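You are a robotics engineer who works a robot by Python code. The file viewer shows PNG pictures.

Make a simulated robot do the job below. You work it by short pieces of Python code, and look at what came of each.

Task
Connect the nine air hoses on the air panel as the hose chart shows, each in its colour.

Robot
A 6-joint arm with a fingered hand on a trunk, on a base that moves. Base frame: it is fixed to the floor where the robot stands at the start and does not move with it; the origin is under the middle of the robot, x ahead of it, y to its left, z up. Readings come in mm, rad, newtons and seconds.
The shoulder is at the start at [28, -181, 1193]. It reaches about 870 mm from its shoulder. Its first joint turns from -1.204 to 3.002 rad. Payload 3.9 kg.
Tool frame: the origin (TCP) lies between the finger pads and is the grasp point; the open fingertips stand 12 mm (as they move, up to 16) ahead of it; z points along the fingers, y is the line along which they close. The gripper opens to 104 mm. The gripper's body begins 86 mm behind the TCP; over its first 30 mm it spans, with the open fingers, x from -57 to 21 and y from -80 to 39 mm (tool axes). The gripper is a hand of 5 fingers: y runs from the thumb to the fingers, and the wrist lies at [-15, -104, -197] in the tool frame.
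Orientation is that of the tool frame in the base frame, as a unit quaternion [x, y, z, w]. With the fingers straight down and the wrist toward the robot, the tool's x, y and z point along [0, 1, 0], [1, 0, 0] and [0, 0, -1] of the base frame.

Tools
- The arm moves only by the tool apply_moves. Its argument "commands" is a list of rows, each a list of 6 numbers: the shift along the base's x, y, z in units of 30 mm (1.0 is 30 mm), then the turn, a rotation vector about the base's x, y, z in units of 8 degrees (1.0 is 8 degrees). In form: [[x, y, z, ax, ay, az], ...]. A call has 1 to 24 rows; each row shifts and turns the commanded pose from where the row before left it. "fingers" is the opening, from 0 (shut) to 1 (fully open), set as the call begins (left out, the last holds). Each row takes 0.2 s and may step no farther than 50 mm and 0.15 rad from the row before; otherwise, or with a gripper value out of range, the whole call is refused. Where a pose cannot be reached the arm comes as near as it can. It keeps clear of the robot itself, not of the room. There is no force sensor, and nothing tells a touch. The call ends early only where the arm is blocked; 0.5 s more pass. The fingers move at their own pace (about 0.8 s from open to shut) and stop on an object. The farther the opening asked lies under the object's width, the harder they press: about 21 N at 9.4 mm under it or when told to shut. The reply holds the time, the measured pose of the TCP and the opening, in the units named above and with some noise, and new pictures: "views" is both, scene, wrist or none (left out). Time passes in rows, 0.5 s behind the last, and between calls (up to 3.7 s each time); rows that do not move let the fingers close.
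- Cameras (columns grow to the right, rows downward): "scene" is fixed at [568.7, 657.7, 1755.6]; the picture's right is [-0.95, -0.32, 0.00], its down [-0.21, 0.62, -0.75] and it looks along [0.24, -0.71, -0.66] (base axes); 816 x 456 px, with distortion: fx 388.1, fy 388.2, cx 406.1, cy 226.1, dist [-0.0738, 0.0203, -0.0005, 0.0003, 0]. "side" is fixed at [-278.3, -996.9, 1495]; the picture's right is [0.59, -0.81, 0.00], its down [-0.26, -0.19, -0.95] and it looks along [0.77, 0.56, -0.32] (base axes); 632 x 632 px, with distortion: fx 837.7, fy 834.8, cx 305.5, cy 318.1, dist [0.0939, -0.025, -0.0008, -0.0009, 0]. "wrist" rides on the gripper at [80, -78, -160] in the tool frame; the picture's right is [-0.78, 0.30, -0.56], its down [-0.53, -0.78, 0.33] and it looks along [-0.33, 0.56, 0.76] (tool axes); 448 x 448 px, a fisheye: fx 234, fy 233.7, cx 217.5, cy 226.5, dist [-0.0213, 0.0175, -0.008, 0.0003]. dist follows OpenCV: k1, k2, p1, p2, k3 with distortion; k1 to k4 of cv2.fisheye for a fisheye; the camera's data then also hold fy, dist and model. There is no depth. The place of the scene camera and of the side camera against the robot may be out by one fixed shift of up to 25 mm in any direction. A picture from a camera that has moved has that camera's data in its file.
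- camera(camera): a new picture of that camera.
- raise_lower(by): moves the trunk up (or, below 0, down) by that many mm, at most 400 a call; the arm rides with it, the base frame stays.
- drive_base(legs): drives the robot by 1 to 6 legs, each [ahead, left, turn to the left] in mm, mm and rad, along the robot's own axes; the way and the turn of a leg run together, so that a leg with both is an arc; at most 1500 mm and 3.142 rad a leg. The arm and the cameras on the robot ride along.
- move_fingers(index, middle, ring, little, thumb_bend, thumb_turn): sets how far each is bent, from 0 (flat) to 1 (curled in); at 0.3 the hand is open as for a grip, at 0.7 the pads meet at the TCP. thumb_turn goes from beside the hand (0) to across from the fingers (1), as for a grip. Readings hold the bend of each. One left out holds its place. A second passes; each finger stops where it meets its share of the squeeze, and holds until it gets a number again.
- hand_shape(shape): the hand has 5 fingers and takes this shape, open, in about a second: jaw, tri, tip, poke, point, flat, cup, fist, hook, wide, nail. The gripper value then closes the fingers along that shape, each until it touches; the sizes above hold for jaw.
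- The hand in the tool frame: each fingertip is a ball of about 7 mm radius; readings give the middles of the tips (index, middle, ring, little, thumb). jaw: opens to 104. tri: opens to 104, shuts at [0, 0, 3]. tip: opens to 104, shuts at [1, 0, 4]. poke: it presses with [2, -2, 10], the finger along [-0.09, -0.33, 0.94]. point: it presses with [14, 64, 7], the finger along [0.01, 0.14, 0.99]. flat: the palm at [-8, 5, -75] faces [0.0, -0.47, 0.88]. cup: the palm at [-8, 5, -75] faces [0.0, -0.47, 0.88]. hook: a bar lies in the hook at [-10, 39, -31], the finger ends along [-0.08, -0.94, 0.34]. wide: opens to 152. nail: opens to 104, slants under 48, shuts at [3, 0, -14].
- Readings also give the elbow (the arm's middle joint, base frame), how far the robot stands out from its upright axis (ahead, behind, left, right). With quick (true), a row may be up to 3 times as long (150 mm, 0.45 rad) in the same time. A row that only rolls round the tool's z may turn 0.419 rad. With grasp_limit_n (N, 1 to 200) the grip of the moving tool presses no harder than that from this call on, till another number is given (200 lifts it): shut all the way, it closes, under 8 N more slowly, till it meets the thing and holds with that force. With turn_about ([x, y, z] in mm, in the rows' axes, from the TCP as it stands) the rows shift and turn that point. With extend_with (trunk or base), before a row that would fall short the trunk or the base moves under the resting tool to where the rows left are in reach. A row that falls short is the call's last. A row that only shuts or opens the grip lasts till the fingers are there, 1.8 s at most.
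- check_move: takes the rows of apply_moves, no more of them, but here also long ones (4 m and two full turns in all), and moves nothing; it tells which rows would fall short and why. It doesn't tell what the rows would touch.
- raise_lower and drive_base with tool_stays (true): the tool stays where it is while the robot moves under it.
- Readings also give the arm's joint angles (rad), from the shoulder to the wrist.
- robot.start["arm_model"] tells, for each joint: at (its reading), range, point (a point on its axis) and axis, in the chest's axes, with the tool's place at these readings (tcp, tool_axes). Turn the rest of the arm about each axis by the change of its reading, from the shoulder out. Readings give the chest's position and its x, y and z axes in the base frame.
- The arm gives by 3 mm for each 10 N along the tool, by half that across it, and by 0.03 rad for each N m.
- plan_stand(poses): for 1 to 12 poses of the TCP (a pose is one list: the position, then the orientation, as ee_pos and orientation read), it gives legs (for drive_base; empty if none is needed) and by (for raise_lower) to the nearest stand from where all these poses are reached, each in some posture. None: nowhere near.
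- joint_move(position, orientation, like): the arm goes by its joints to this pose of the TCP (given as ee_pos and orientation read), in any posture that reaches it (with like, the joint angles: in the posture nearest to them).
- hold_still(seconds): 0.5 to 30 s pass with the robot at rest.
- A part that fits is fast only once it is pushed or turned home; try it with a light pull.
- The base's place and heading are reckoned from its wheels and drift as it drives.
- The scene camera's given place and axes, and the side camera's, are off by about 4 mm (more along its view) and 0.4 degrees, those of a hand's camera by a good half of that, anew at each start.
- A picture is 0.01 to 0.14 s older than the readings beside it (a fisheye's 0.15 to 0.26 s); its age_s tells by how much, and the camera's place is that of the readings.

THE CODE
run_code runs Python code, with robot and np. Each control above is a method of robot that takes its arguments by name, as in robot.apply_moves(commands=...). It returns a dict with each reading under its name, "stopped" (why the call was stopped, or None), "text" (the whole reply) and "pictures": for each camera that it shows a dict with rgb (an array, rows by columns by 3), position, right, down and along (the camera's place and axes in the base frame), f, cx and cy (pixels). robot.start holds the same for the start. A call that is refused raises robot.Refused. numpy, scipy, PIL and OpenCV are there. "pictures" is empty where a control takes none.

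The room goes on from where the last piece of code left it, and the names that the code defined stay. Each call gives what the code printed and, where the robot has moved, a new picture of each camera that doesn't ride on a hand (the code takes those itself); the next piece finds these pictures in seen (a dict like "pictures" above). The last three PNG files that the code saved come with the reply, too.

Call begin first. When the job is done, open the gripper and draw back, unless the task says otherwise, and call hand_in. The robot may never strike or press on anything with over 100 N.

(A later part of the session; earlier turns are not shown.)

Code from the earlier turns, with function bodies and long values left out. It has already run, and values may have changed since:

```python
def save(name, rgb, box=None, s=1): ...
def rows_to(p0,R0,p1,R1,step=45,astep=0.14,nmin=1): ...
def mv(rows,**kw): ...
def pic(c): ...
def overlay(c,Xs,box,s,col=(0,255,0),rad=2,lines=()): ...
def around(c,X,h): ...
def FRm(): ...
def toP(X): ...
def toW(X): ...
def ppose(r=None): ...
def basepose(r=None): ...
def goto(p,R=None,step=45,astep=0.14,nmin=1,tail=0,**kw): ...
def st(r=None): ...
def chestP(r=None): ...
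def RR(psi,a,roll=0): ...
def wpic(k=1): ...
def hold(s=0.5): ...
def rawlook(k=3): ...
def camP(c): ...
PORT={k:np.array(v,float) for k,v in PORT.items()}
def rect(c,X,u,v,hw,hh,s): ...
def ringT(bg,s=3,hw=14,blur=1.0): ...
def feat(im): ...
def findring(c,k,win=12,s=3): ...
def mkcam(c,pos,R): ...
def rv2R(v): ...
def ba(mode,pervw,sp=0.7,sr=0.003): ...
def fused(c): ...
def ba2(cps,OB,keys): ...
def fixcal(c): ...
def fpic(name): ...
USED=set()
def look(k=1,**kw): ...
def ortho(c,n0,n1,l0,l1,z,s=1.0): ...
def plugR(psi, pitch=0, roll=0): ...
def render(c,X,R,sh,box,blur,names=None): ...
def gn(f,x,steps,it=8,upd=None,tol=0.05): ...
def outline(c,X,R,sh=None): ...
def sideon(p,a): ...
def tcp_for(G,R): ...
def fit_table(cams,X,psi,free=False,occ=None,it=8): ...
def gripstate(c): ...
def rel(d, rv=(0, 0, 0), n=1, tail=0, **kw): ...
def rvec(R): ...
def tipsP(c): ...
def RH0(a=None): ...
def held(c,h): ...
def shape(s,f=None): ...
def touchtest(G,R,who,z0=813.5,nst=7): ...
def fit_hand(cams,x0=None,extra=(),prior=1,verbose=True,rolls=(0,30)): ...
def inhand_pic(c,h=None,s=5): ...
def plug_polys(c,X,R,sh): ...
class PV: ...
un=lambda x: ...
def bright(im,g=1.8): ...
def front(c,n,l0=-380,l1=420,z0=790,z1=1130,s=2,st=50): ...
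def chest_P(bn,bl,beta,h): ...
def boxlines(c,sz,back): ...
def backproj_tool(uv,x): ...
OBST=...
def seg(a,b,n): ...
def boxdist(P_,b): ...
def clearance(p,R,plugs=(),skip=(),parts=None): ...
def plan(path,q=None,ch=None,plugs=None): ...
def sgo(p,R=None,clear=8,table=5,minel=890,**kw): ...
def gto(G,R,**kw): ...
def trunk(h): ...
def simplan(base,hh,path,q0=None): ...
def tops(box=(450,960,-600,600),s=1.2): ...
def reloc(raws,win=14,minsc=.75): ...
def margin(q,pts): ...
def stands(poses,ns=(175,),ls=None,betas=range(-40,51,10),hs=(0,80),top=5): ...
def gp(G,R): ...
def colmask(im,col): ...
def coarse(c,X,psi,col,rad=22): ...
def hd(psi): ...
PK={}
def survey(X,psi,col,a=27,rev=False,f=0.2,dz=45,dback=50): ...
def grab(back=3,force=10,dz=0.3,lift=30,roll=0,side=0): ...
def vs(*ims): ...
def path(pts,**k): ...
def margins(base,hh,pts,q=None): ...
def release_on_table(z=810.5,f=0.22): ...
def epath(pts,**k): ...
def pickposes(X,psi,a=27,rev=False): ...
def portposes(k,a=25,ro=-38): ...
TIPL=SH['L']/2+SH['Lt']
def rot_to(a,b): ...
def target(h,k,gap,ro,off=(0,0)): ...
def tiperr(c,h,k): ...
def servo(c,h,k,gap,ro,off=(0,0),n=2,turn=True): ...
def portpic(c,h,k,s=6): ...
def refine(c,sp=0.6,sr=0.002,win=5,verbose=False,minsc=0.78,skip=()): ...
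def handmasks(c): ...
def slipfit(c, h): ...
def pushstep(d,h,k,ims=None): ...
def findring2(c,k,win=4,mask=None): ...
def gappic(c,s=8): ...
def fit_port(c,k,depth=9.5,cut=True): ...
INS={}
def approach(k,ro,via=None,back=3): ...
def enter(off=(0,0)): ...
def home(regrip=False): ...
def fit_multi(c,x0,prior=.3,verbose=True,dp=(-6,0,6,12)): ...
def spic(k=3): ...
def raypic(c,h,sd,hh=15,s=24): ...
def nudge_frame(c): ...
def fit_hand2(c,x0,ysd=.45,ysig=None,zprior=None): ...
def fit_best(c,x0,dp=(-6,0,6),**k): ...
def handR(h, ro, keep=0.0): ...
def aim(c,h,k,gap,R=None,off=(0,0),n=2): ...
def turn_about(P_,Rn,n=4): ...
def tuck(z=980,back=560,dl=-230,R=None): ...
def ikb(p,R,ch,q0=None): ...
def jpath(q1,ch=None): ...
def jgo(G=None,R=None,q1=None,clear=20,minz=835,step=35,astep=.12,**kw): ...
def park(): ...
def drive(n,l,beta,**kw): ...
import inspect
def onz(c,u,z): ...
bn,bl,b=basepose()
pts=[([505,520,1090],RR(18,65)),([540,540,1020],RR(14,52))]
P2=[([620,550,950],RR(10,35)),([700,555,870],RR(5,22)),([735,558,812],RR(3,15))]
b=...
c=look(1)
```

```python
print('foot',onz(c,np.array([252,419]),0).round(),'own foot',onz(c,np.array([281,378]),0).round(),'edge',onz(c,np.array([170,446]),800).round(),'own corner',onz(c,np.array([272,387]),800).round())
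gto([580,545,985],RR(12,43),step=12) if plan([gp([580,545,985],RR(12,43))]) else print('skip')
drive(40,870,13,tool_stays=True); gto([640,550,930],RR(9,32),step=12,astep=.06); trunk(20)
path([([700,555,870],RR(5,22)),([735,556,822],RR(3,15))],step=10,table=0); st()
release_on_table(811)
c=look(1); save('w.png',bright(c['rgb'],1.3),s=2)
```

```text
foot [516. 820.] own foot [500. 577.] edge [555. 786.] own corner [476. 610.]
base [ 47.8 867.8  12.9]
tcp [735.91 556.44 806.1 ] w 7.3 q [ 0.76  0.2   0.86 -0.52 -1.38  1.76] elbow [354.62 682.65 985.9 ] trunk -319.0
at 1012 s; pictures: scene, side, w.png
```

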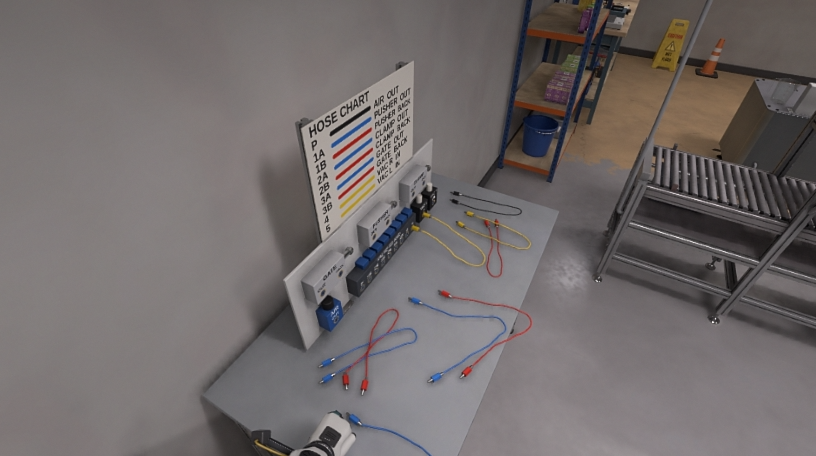

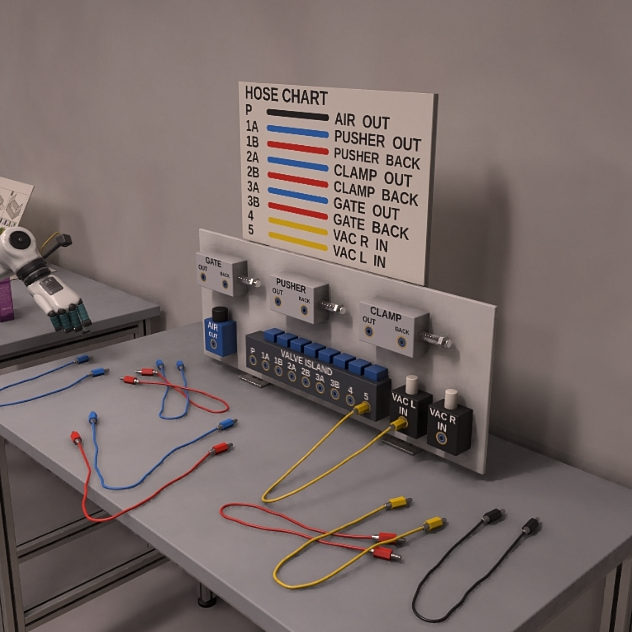

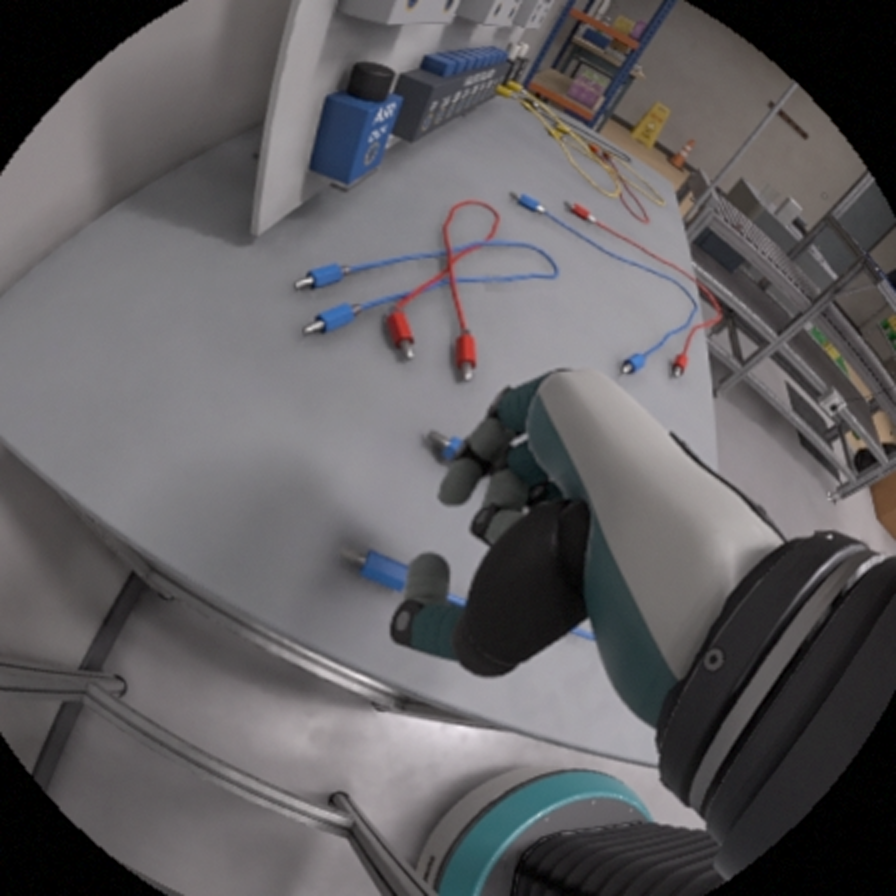

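```python
p,R=ppose(); sgo([p[0]-60,p[1]-20,950],R); trunk(60); 
import linecache
ks=[k for k in linecache.cache if k.startswith('code')]
ks.sort(key=lambda k:int(k[4:]) if k[4:].isdigit() else 0)
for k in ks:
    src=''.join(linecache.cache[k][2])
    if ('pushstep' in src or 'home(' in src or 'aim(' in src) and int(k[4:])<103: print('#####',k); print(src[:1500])
```

```text
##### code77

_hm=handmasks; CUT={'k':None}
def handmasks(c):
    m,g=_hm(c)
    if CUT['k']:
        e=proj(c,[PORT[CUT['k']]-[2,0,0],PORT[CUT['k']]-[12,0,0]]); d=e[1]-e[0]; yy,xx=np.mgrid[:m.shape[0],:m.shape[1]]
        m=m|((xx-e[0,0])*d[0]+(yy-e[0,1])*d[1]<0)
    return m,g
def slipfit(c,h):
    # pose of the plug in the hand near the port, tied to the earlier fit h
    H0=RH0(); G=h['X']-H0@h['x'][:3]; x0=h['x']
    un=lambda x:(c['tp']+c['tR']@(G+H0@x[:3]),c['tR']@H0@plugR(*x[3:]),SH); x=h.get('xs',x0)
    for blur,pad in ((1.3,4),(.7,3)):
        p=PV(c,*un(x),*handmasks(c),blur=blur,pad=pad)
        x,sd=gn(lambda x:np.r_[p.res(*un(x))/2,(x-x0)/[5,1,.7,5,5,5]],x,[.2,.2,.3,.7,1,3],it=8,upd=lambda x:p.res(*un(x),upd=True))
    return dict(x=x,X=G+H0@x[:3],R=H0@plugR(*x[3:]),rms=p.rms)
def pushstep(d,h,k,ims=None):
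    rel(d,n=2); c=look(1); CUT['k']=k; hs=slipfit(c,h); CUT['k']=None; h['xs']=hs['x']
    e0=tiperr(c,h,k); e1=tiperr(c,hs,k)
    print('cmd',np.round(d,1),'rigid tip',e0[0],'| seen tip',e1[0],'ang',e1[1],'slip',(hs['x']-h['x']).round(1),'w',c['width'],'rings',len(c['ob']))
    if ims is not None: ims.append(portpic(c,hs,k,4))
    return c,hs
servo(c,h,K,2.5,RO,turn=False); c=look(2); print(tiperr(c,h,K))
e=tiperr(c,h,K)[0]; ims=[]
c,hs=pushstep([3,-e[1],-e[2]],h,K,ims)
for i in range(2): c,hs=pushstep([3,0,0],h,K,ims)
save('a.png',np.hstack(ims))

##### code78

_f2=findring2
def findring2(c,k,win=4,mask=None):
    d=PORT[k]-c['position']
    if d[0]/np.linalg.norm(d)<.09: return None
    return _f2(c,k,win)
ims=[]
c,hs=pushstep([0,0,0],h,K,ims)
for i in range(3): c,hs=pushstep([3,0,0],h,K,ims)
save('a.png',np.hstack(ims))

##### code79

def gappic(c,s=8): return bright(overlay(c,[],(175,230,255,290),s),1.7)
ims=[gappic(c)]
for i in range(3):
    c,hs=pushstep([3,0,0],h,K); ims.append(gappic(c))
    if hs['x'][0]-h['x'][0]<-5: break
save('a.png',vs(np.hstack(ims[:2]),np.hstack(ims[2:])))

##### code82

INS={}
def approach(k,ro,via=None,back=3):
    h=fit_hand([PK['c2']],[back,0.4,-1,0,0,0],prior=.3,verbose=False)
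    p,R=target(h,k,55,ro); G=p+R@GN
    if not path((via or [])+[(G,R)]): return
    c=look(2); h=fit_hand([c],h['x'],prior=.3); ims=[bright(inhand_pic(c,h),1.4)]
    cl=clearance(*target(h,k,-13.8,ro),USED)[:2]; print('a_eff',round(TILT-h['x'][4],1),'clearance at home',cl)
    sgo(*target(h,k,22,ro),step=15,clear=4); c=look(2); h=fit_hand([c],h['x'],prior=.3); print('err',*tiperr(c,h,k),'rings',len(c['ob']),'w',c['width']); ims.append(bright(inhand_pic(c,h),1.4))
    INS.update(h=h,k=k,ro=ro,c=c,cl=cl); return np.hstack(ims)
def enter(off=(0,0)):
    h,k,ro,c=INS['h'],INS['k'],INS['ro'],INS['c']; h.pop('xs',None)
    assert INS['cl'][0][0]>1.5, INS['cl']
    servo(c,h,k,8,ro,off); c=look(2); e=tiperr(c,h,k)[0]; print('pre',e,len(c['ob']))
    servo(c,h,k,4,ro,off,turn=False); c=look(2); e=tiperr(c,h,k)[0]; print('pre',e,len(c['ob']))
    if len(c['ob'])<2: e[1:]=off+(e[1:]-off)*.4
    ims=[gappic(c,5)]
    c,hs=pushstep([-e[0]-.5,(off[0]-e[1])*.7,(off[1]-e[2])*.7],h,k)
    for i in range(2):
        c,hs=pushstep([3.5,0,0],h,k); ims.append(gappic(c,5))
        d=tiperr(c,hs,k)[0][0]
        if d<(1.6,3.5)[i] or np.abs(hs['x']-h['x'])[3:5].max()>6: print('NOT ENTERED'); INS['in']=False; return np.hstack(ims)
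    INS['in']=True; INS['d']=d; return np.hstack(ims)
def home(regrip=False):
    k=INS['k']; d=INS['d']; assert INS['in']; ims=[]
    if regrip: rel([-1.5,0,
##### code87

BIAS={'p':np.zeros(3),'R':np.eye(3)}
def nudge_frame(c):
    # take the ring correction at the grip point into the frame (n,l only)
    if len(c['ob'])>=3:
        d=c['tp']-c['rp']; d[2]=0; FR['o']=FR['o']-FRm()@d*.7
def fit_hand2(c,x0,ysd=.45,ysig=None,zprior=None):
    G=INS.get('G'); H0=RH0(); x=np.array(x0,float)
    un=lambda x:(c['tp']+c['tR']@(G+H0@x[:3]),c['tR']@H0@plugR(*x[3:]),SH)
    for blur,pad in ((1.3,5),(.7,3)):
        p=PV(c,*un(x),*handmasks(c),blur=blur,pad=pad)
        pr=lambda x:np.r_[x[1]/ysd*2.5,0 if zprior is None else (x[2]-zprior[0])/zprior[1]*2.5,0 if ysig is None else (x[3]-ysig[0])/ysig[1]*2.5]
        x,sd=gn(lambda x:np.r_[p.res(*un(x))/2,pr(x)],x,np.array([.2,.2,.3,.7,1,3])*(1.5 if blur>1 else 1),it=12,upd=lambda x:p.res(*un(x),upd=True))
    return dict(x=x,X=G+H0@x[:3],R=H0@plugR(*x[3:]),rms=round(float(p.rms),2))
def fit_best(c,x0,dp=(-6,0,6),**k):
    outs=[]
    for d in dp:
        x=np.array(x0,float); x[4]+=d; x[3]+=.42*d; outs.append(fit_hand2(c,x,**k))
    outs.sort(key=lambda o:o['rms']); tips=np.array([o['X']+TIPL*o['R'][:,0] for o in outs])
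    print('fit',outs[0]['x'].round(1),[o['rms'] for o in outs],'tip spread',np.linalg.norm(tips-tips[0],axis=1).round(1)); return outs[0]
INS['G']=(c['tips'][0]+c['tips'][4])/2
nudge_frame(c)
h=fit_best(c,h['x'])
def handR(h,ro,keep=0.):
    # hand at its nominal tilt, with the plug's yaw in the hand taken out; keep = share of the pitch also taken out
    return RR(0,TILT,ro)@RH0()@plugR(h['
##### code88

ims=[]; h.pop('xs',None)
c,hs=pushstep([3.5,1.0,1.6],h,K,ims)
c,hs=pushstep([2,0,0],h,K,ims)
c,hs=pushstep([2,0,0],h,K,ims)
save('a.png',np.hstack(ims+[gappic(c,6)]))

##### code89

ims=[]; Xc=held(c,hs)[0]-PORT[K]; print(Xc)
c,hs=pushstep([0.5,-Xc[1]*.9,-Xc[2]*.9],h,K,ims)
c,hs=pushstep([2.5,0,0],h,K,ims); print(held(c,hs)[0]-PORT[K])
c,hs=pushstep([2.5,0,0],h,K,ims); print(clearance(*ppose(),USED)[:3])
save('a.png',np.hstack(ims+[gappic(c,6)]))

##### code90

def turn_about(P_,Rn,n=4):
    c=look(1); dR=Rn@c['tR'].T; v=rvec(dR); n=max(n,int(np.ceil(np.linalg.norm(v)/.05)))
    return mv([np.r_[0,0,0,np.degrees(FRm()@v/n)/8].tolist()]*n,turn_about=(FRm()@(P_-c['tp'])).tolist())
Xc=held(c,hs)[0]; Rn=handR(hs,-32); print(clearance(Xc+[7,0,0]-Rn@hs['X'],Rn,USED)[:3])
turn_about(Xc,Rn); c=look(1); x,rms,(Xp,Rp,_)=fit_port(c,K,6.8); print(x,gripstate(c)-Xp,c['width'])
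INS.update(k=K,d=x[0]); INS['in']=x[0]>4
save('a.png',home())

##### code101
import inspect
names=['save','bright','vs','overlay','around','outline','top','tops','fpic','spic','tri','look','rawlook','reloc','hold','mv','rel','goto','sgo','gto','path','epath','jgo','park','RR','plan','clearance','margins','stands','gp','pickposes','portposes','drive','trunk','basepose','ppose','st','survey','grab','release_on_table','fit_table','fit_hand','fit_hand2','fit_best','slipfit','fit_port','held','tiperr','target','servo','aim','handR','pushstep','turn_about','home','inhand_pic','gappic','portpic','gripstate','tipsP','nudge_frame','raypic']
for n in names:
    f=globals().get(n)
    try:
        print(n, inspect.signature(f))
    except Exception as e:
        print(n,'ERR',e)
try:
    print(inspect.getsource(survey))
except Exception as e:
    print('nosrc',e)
at 1014 s; pictures: scene, side
```

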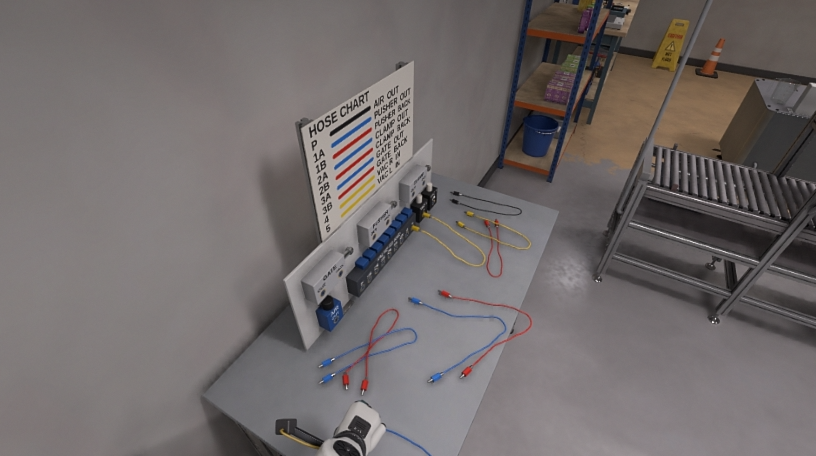

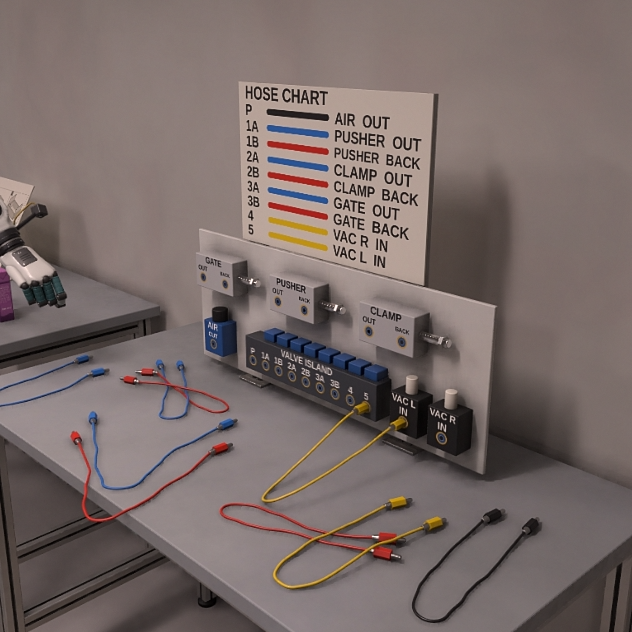

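```python
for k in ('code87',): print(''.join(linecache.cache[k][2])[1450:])
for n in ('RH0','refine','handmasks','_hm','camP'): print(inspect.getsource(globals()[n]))
print(OBST)
X=[787,-302]
for s_ in stands(pickposes(X,-15,22)+portposes('4'),ns=(173,),hs=(25,78),top=4): print(s_)
for s_ in stands(pickposes(X,-15,22),ns=(173,),hs=(25,78),top=4): print(s_)
for s_ in stands(portposes('4'),ns=(173,),hs=(25,78),top=4): print(s_)
for a in (20,24,27,32):
  for ro in (-32,-38,-44):
    R=RR(0,a,ro); print(a,ro,clearance(*gp(PORT['4']-[15,0,0],R),USED)[:3])
```

```text
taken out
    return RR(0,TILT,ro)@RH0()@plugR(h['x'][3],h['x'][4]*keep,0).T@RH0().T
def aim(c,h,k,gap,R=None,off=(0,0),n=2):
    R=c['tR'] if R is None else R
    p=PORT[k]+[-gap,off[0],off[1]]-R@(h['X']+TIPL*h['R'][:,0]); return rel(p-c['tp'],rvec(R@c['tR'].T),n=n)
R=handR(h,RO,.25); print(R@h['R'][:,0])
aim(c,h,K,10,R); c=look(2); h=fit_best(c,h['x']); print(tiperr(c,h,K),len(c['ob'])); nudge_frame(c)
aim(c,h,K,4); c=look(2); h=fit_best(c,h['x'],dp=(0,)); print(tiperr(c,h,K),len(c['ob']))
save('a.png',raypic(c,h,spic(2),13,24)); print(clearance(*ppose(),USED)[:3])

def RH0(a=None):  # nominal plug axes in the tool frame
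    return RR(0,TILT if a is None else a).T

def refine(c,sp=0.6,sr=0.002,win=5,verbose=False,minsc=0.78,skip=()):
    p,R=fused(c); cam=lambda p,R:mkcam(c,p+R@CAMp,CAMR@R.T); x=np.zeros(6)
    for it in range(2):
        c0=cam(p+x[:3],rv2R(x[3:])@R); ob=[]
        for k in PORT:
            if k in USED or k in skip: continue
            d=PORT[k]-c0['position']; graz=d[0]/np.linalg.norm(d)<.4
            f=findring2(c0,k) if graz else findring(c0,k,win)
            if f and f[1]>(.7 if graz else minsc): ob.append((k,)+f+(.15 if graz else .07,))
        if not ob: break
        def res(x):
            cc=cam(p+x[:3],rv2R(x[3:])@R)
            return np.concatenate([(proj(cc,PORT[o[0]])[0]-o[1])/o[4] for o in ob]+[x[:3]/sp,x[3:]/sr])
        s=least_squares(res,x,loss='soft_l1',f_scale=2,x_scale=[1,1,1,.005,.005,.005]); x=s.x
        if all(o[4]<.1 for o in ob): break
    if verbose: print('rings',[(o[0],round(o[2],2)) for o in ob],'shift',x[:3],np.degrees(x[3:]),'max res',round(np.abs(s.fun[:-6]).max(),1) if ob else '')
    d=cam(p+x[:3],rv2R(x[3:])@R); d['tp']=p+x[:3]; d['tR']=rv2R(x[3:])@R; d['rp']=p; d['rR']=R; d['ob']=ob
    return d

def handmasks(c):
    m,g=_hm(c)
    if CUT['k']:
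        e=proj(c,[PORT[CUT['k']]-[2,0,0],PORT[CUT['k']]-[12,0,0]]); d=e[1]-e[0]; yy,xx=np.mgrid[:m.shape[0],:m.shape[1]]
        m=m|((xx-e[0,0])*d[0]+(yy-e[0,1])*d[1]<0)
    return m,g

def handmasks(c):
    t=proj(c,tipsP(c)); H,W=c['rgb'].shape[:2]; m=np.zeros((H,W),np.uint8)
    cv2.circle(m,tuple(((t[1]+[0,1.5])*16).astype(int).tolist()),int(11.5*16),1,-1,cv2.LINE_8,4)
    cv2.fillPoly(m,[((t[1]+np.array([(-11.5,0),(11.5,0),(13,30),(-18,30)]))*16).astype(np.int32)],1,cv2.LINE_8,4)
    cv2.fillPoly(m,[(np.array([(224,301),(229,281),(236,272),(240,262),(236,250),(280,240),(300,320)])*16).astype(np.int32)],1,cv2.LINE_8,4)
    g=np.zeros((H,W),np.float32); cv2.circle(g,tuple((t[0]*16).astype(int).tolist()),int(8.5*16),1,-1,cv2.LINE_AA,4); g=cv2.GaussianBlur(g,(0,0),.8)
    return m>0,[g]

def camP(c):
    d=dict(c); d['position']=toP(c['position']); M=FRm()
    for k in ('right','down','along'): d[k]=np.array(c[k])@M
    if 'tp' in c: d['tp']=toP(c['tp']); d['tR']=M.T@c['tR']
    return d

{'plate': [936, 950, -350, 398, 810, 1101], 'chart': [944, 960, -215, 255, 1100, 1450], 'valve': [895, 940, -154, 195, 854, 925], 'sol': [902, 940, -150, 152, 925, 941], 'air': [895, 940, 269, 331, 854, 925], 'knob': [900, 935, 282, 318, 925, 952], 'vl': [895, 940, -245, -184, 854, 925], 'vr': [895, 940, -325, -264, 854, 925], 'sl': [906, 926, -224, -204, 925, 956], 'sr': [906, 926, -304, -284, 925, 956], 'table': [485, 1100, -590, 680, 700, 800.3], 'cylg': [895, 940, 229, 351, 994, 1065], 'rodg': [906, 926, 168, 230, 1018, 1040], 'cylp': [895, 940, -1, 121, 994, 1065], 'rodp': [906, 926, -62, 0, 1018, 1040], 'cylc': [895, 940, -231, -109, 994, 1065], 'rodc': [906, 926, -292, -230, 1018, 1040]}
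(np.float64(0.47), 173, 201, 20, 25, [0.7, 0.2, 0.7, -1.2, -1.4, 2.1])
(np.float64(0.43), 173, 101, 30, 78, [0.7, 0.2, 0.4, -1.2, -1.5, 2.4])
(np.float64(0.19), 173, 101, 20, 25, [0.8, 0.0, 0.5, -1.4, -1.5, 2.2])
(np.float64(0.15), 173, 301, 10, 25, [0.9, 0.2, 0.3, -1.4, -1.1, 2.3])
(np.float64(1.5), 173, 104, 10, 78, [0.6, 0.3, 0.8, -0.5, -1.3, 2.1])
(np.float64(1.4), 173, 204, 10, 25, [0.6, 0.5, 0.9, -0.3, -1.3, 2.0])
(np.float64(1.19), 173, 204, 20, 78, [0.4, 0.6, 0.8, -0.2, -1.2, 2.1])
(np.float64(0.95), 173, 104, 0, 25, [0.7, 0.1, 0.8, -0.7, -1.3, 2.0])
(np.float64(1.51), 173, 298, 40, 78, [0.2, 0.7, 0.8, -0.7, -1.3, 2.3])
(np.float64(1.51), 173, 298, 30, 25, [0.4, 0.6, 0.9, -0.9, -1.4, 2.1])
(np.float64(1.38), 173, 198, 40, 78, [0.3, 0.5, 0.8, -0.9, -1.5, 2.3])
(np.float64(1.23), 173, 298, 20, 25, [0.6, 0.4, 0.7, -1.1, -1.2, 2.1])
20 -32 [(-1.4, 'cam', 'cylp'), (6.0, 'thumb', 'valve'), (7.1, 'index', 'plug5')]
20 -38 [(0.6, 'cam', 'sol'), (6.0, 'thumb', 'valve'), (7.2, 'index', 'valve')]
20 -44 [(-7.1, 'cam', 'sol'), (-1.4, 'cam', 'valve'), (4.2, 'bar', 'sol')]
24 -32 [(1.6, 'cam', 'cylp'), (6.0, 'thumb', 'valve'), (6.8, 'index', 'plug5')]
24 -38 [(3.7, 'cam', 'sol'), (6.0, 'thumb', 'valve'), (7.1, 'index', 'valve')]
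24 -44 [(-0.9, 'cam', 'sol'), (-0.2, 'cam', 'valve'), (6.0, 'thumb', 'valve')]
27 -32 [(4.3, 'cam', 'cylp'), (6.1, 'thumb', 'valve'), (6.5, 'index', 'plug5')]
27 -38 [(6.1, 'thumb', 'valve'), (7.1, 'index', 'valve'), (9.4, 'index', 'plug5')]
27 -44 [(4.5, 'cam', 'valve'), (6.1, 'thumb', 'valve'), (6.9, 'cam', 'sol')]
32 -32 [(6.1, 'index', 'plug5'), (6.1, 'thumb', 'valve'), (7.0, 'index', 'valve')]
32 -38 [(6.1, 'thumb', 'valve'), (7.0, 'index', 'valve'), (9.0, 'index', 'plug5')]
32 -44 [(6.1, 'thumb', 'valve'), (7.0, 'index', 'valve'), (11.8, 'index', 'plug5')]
at 1014 s; pictures: none, as the robot has not moved
```

```python
jgo([660,500,980],RR(10,25)); drive(60,110,12); drive(172,110,12); st()
jgo([730,-270,935],RR(0,22)); reloc([rawlook(1)]); print(basepose())
TILT=24.
im=survey([787,-302],-15,'yellow',a=24); save('a.png',im); st()
```

```text
base [ 62.2 122.   12.5]
base [169.  112.6  13. ]
tcp [ 781.75 -258.95  964.5 ] w 23.0 q [ 0.42  0.47  1.65 -0.21 -1.64  1.62] elbow [ 394.67 -175.38  993.2 ] trunk -359.0
too few rings [[('VR', array([ 83.64, 204.24]))]]
(np.float64(168.85381235589313), np.float64(112.59325305038777), np.float64(13.026307718900867))
plug [ 785.04 -303.99  806.9 ] -18.7 score 0.97 rms [3.9] | free [ 784.96 -303.56  807.98] -18.9 [-0.63 -4.72] rings 0
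tcp [ 744.1  -288.42  836.7 ] w 21.0 q [ 0.35  0.36  1.33 -0.4  -1.58  2.08] elbow [ 374.17 -147.65  970.  ] trunk -359.0
at 1027 s; pictures: scene, side, a.png
```

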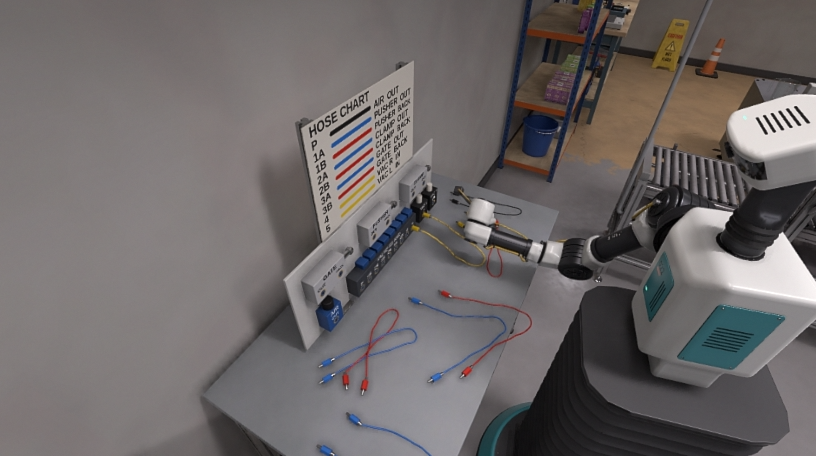

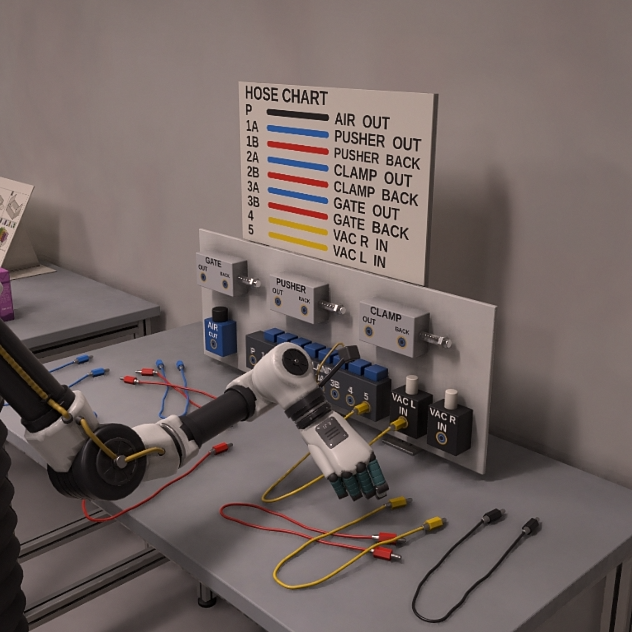

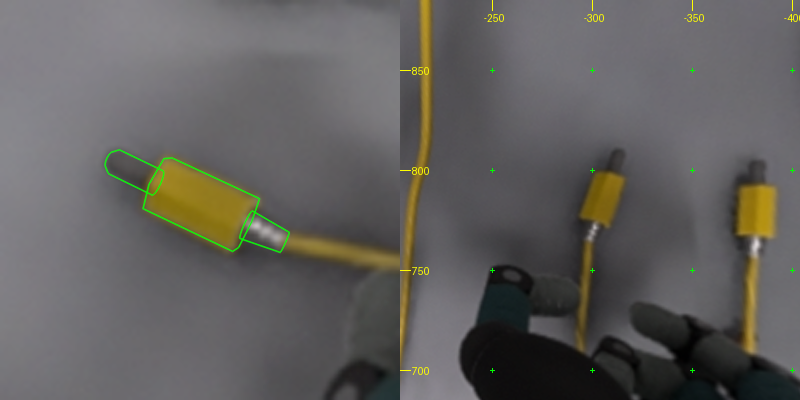

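```python
im=grab(back=3,force=10); save('a.png',im); st()
c=PK['c2']; INS['G']=(c['tips'][0]+c['tips'][4])/2
h=fit_best(c,[3,0,-1,0,0,0]); save('b.png',bright(inhand_pic(c,h),1.3))
```

```text
tips before [[ -2.35 -18.63   0.46]
 [ -2.8   17.18   2.32]] after [ -2.33 -14.58   0.45  -3.81  12.33   1.94] w 11.6
width 11.6
tcp [ 783.48 -306.88  823.7 ] w 11.6 q [ 0.54  0.34  0.99 -0.46 -1.46  2.13] elbow [ 423.1 -133.1  997.5] trunk -359.0
fit [ 2.4  0.  -4.3  1.4  0.4 -4.9] [2.35, 2.35, 2.49] tip spread [0.  0.1 2.8]
at 1035 s; pictures: scene, side, a.png, b.png
```

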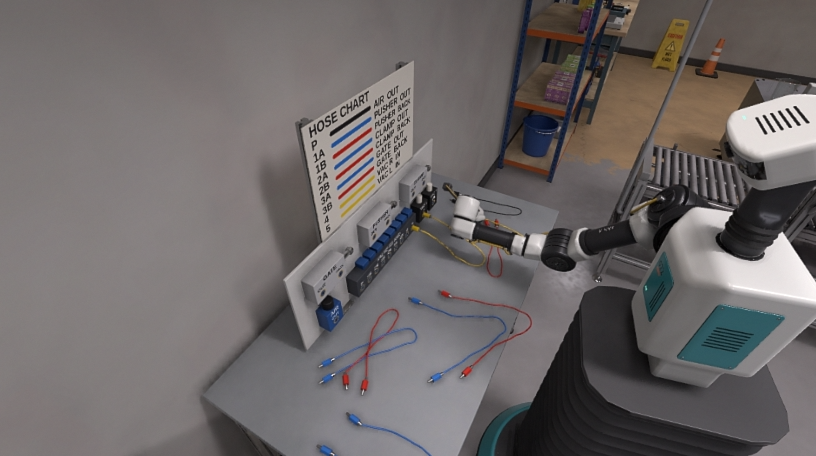

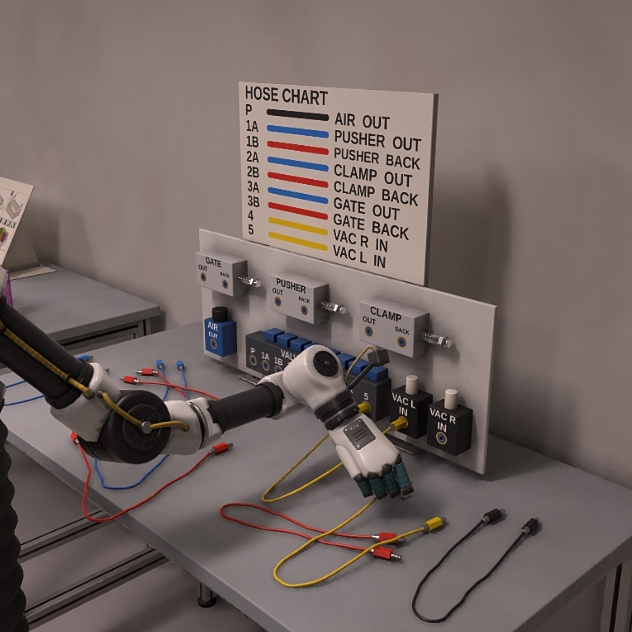

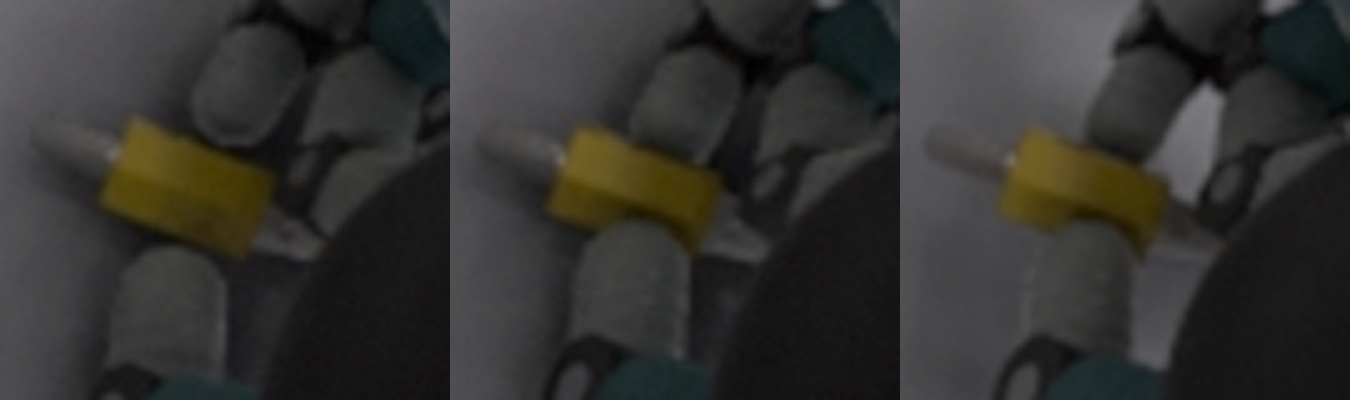

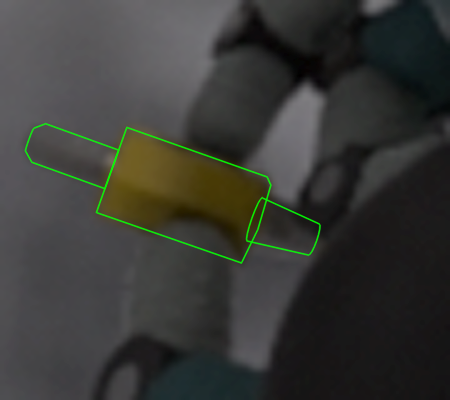

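```python
path([([755,-295,920],RR(-8,26))])
bn,bl,b=basepose(); drive(170,bl+165,b); st()
drive(173,275,27,tool_stays=True); trunk(25); st()
path([([775,-100,905],RR(0,27,-20))])
reloc([rawlook(1)]); print(basepose())
path([([790,-93,885],RR(0,27,-38))])
c=look(2); INS['G']=(c['tips'][0]+c['tips'][4])/2; h=fit_best(c,h['x']); print(tiperr(c,h,'4'),len(c['ob']),c['width'])
save('w.png',bright(c['rgb'],1.3),s=2); save('b.png',bright(inhand_pic(c,h),1.3))
```

```text
base [172.8 277.1  12.9]
tcp [ 764.38 -124.62  909.5 ] w 11.6 q [ 0.36  0.45  1.5  -0.31 -1.62  1.92] elbow [385.84  -9.31 983.5 ] trunk -359.0
base [171.9 274.5  26.4]
tcp [ 759.87 -136.37  907.  ] w 11.0 q [-0.36  1.3   1.87  0.48 -1.61  2.73] elbow [ 407.29 -163.66 1140.7 ] trunk -339.0
reloc [-1.59  4.92] -0.33 [6] maxres 0.08
reloc [-0.05  0.02] -0.0 [6] maxres 0.05
(np.float64(172.4609828655516), np.float64(282.448445788993), np.float64(26.04616764580844))
fit [ 2.5 -0.  -1.8  0.6  0.9 -7.5] [5.99, 6.08, 6.14] tip spread [0.  0.1 1.3]
(array([-75.51,   0.22,   8.58]), array([2.88, 2.53])) 5 9.6
at 1047 s; pictures: scene, side, w.png, b.png
```

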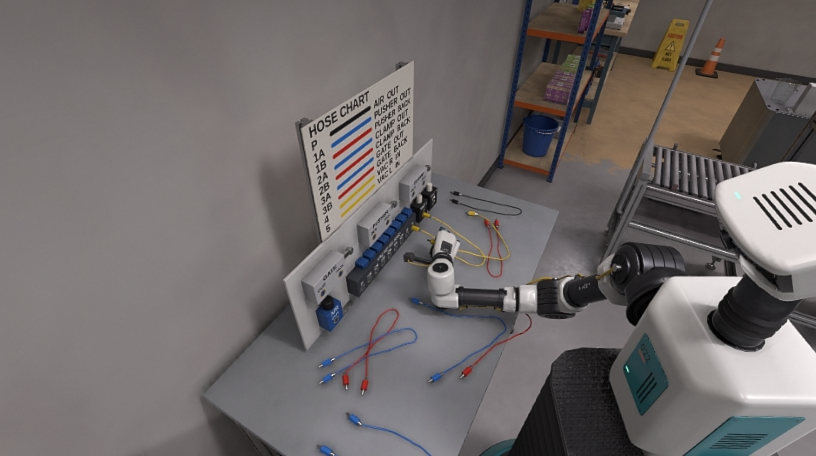

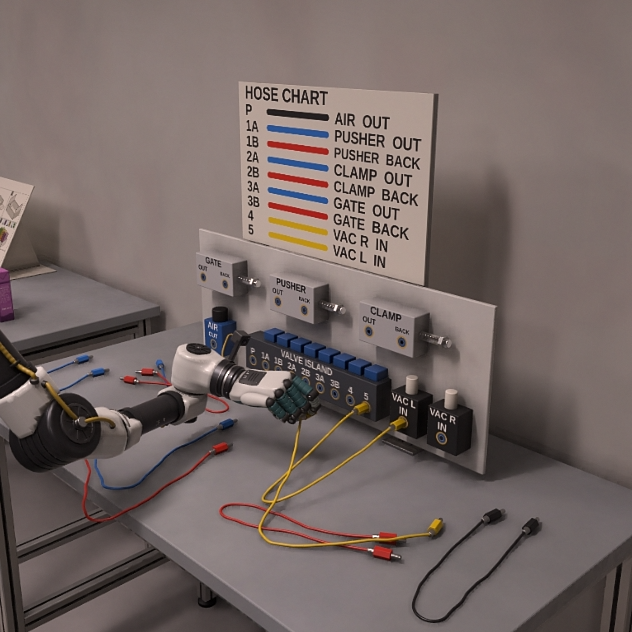

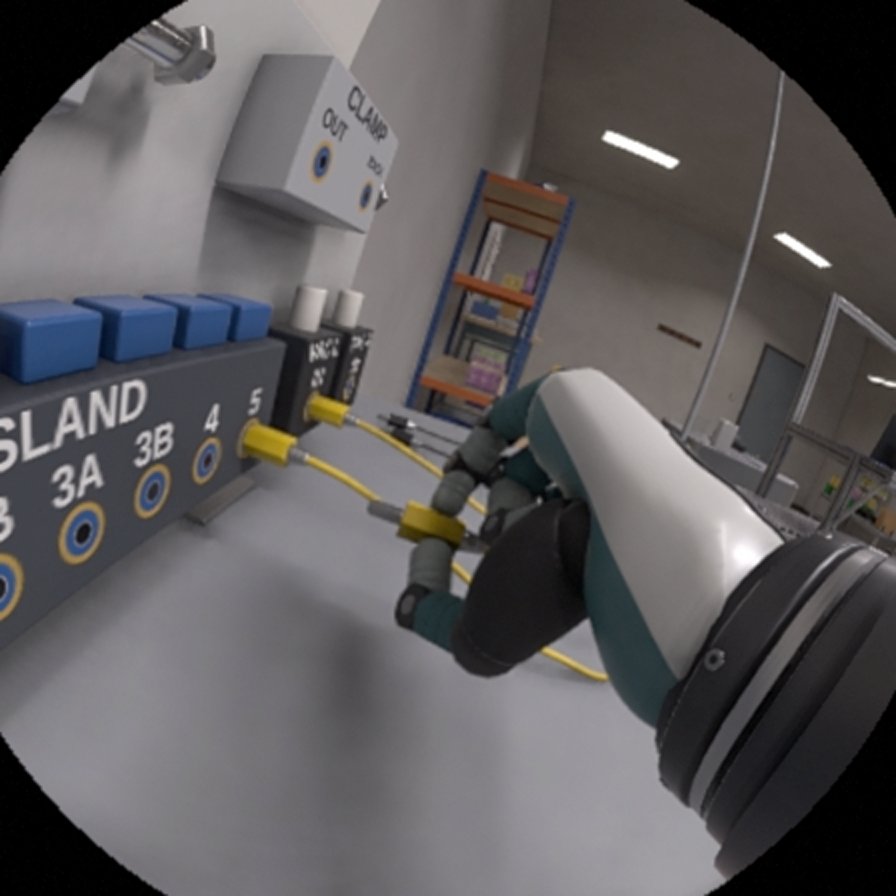

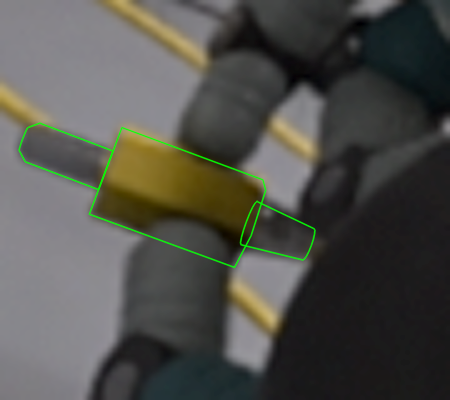

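```python
def handR2(h,ro,a): return RR(0,a,ro)@RH0()@plugR(h['x'][3],0,0).T@RH0().T
def refit(c,h,dp=(-5,0,5)):
    INS['G']=(c['tips'][0]+c['tips'][4])/2; return fit_best(c,h['x'],dp=dp)
def closein(c,h,k,ro,a,gaps=(45,24,10,4)):
    R=handR2(h,ro,a); pe=PORT[k]-[12+3,0,0]-R@h['X']+[3,0,0]; cl=clearance(pe,R,USED)[:2]; print('clear at home',cl,'plug axis',(R@h['R'][:,0]).round(3)); ims=[]
    assert cl[0][0]>1.5
    for g in gaps:
        p=PORT[k]+[-g,0,0]-R@(h['X']+TIPL*h['R'][:,0]); o=plan([(p,R)]); assert o is not None and o['clear'][0]>1.5,o
        aim(c,h,k,g,R if g>8 else None,n=3 if g>15 else 2); c=look(2); h=refit(c,h,(-5,0,5) if g>8 else (0,))
        print(g,'err',*tiperr(c,h,k),'rings',len(c['ob']),'w',c['width']); nudge_frame(c); ims.append(portpic(c,h,k,3))
    return c,h,np.hstack(ims)
K='4'; RO=-38
c,h,im=closein(c,h,K,RO,26); save('a.png',im); save('b.png',raypic(c,h,spic(2),13,20)); st()
```

```text
clear at home [(6.8, 'thumb', 'valve'), (8.1, 'index', 'valve')] plug axis [1.   0.03 0.04]
fit [ 2.4  0.  -1.5  0.9  0.9 -7.6] [6.25, 6.28, 6.3] tip spread [0.  0.2 0.1]
45 err [-46.02   0.49  -0.58] [2.05 1.93] rings 6 w 9.7
fit [ 2.5  0.  -1.8  0.5  0.8 -7.3] [3.71, 3.74, 3.75] tip spread [0.  0.1 0. ]
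24 err [-22.26  -1.39   0.3 ] [1.58 2.27] rings 6 w 9.7
fit [ 2.6  0.  -1.8  0.7  0.9 -7.5] [4.73, 4.75, 4.93] tip spread [0.  0.2 0.2]
10 err [-10.33   0.49   0.61] [1.83 2.42] rings 5 w 9.7
fit [ 2.5  0.1 -1.6  0.8  0.8 -8.3] [5.58] tip spread [0.]
4 err [-4.25  0.84 -0.13] [1.88 2.22] rings 5 w 9.7
tcp [ 865.35 -101.78  863.9 ] w 9.7 q [ 0.43  0.46  0.89 -0.99 -1.34  2.13] elbow [463.48  60.9  972.7 ] trunk -339.0
at 1057 s; pictures: scene, side, a.png, b.png
```

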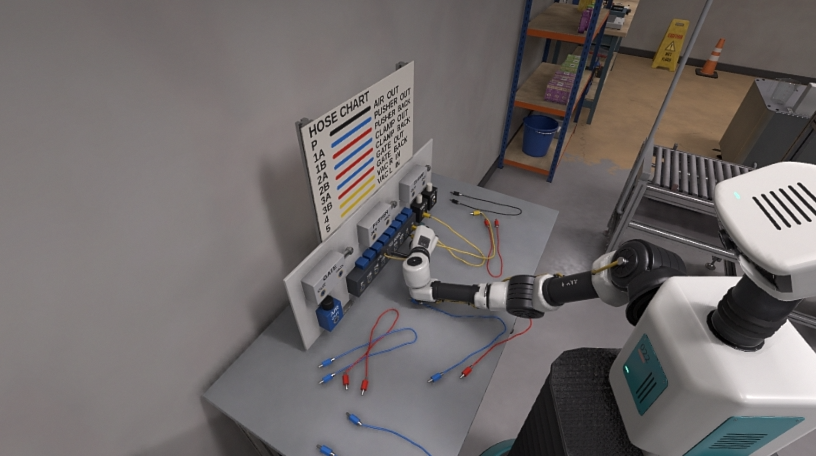

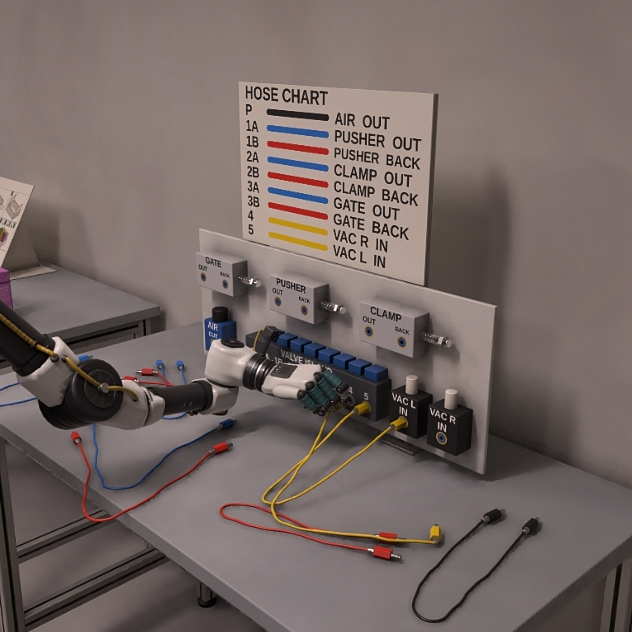

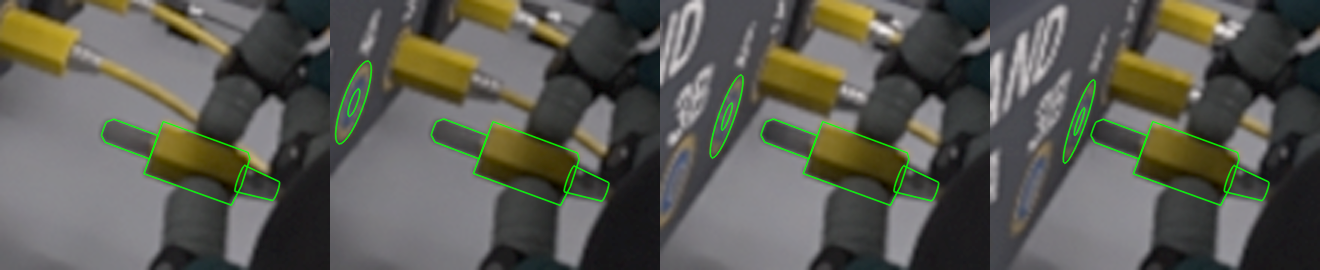

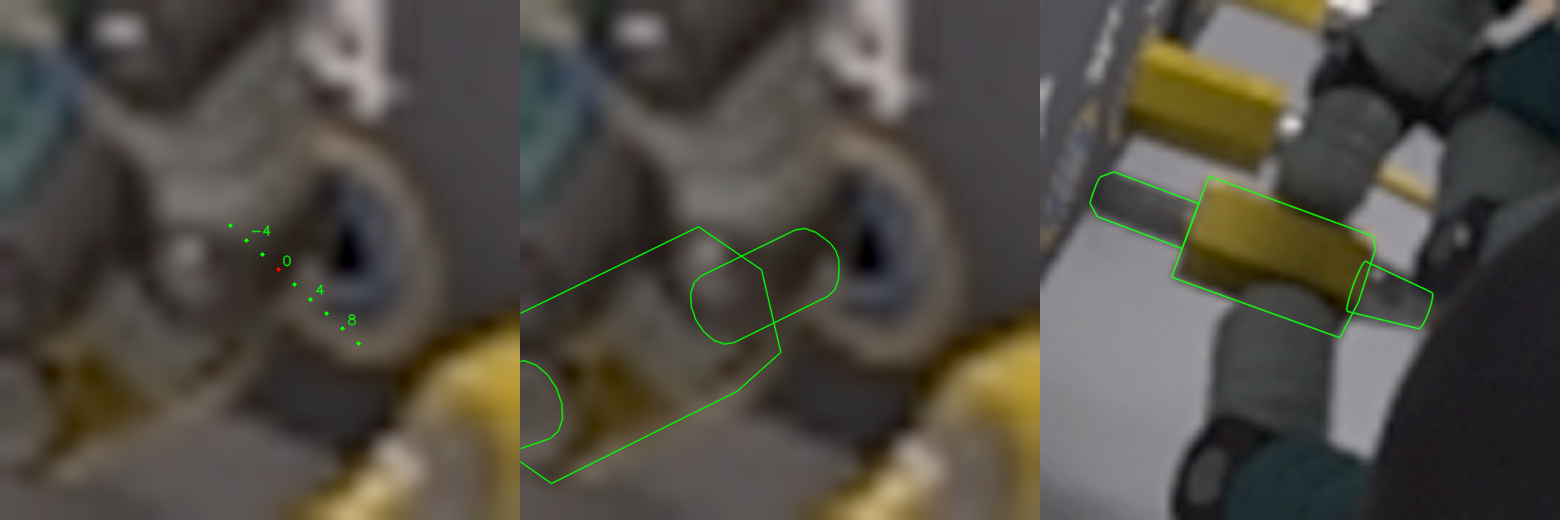

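```python
def feed(c,h,k,steps=(2.5,2.5,3),off=(0,0)):
    h.pop('xs',None); e=tiperr(c,h,k)[0]; ims=[]
    c,hs=pushstep([-e[0]-.8,(off[0]-e[1])*.8,(off[1]-e[2])*.8],h,k,ims)
    for i,s_ in enumerate(steps):
        d0=tiperr(c,hs,k)[0][0]; e=tiperr(c,hs,k)[0]; Xc=held(c,hs)[0]-PORT[k]
        lat=[0,0] if d0<2 else -Xc[1:]*.6
        c,hs=pushstep([s_,lat[0],lat[1]],h,k,ims); d=tiperr(c,hs,k)[0][0]
        if d<1.2+i*1.2 and i>0 or np.abs(hs['x']-h['x'])[3:5].max()>9 and d<2: print('NOT ENTERED'); break
    INS.update(k=k,d=tiperr(c,hs,k)[0][0]); INS['in']=INS['d']>4.5; print('in',INS['in'],INS['d'])
    return c,hs,np.hstack(ims)
c,hs,im=feed(c,h,K); save('a.png',im); save('b.png',gappic(c))
```

```text
cmd [ 3.4 -0.7  0.1] rigid tip [-1.08 -1.08  0.51] | seen tip [-1.08 -1.08  0.51] ang [1.85 2.22] slip [0. 0. 0. 0. 0. 0.] w 9.7 rings 4
cmd [2.5 0.  0. ] rigid tip [ 1.64 -0.93  0.35] | seen tip [ 1.32 -1.15  0.41] ang [0.84 2.83] slip [-0.3  0.3 -0.  -1.2 -0.2 -1.2] w 9.6 rings 3
cmd [2.5 0.  0. ] rigid tip [ 3.53 -0.93 -0.  ] | seen tip [ 2.51 -2.35 -1.11] ang [-0.82  1.42] slip [-1.1  0.3 -0.7 -1.6 -2.4 -3.1] w 9.6 rings 3
cmd [3.  1.2 1. ] rigid tip [ 6.17 -0.27  0.22] | seen tip [ 4.46 -0.66 -0.4 ] ang [1.04 2.27] slip [-1.7  0.4 -0.4 -0.7 -0.5 -4.3] w 9.4 rings 2
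in False 4.461619510484411
at 1062 s; pictures: scene, side, a.png, b.png
```

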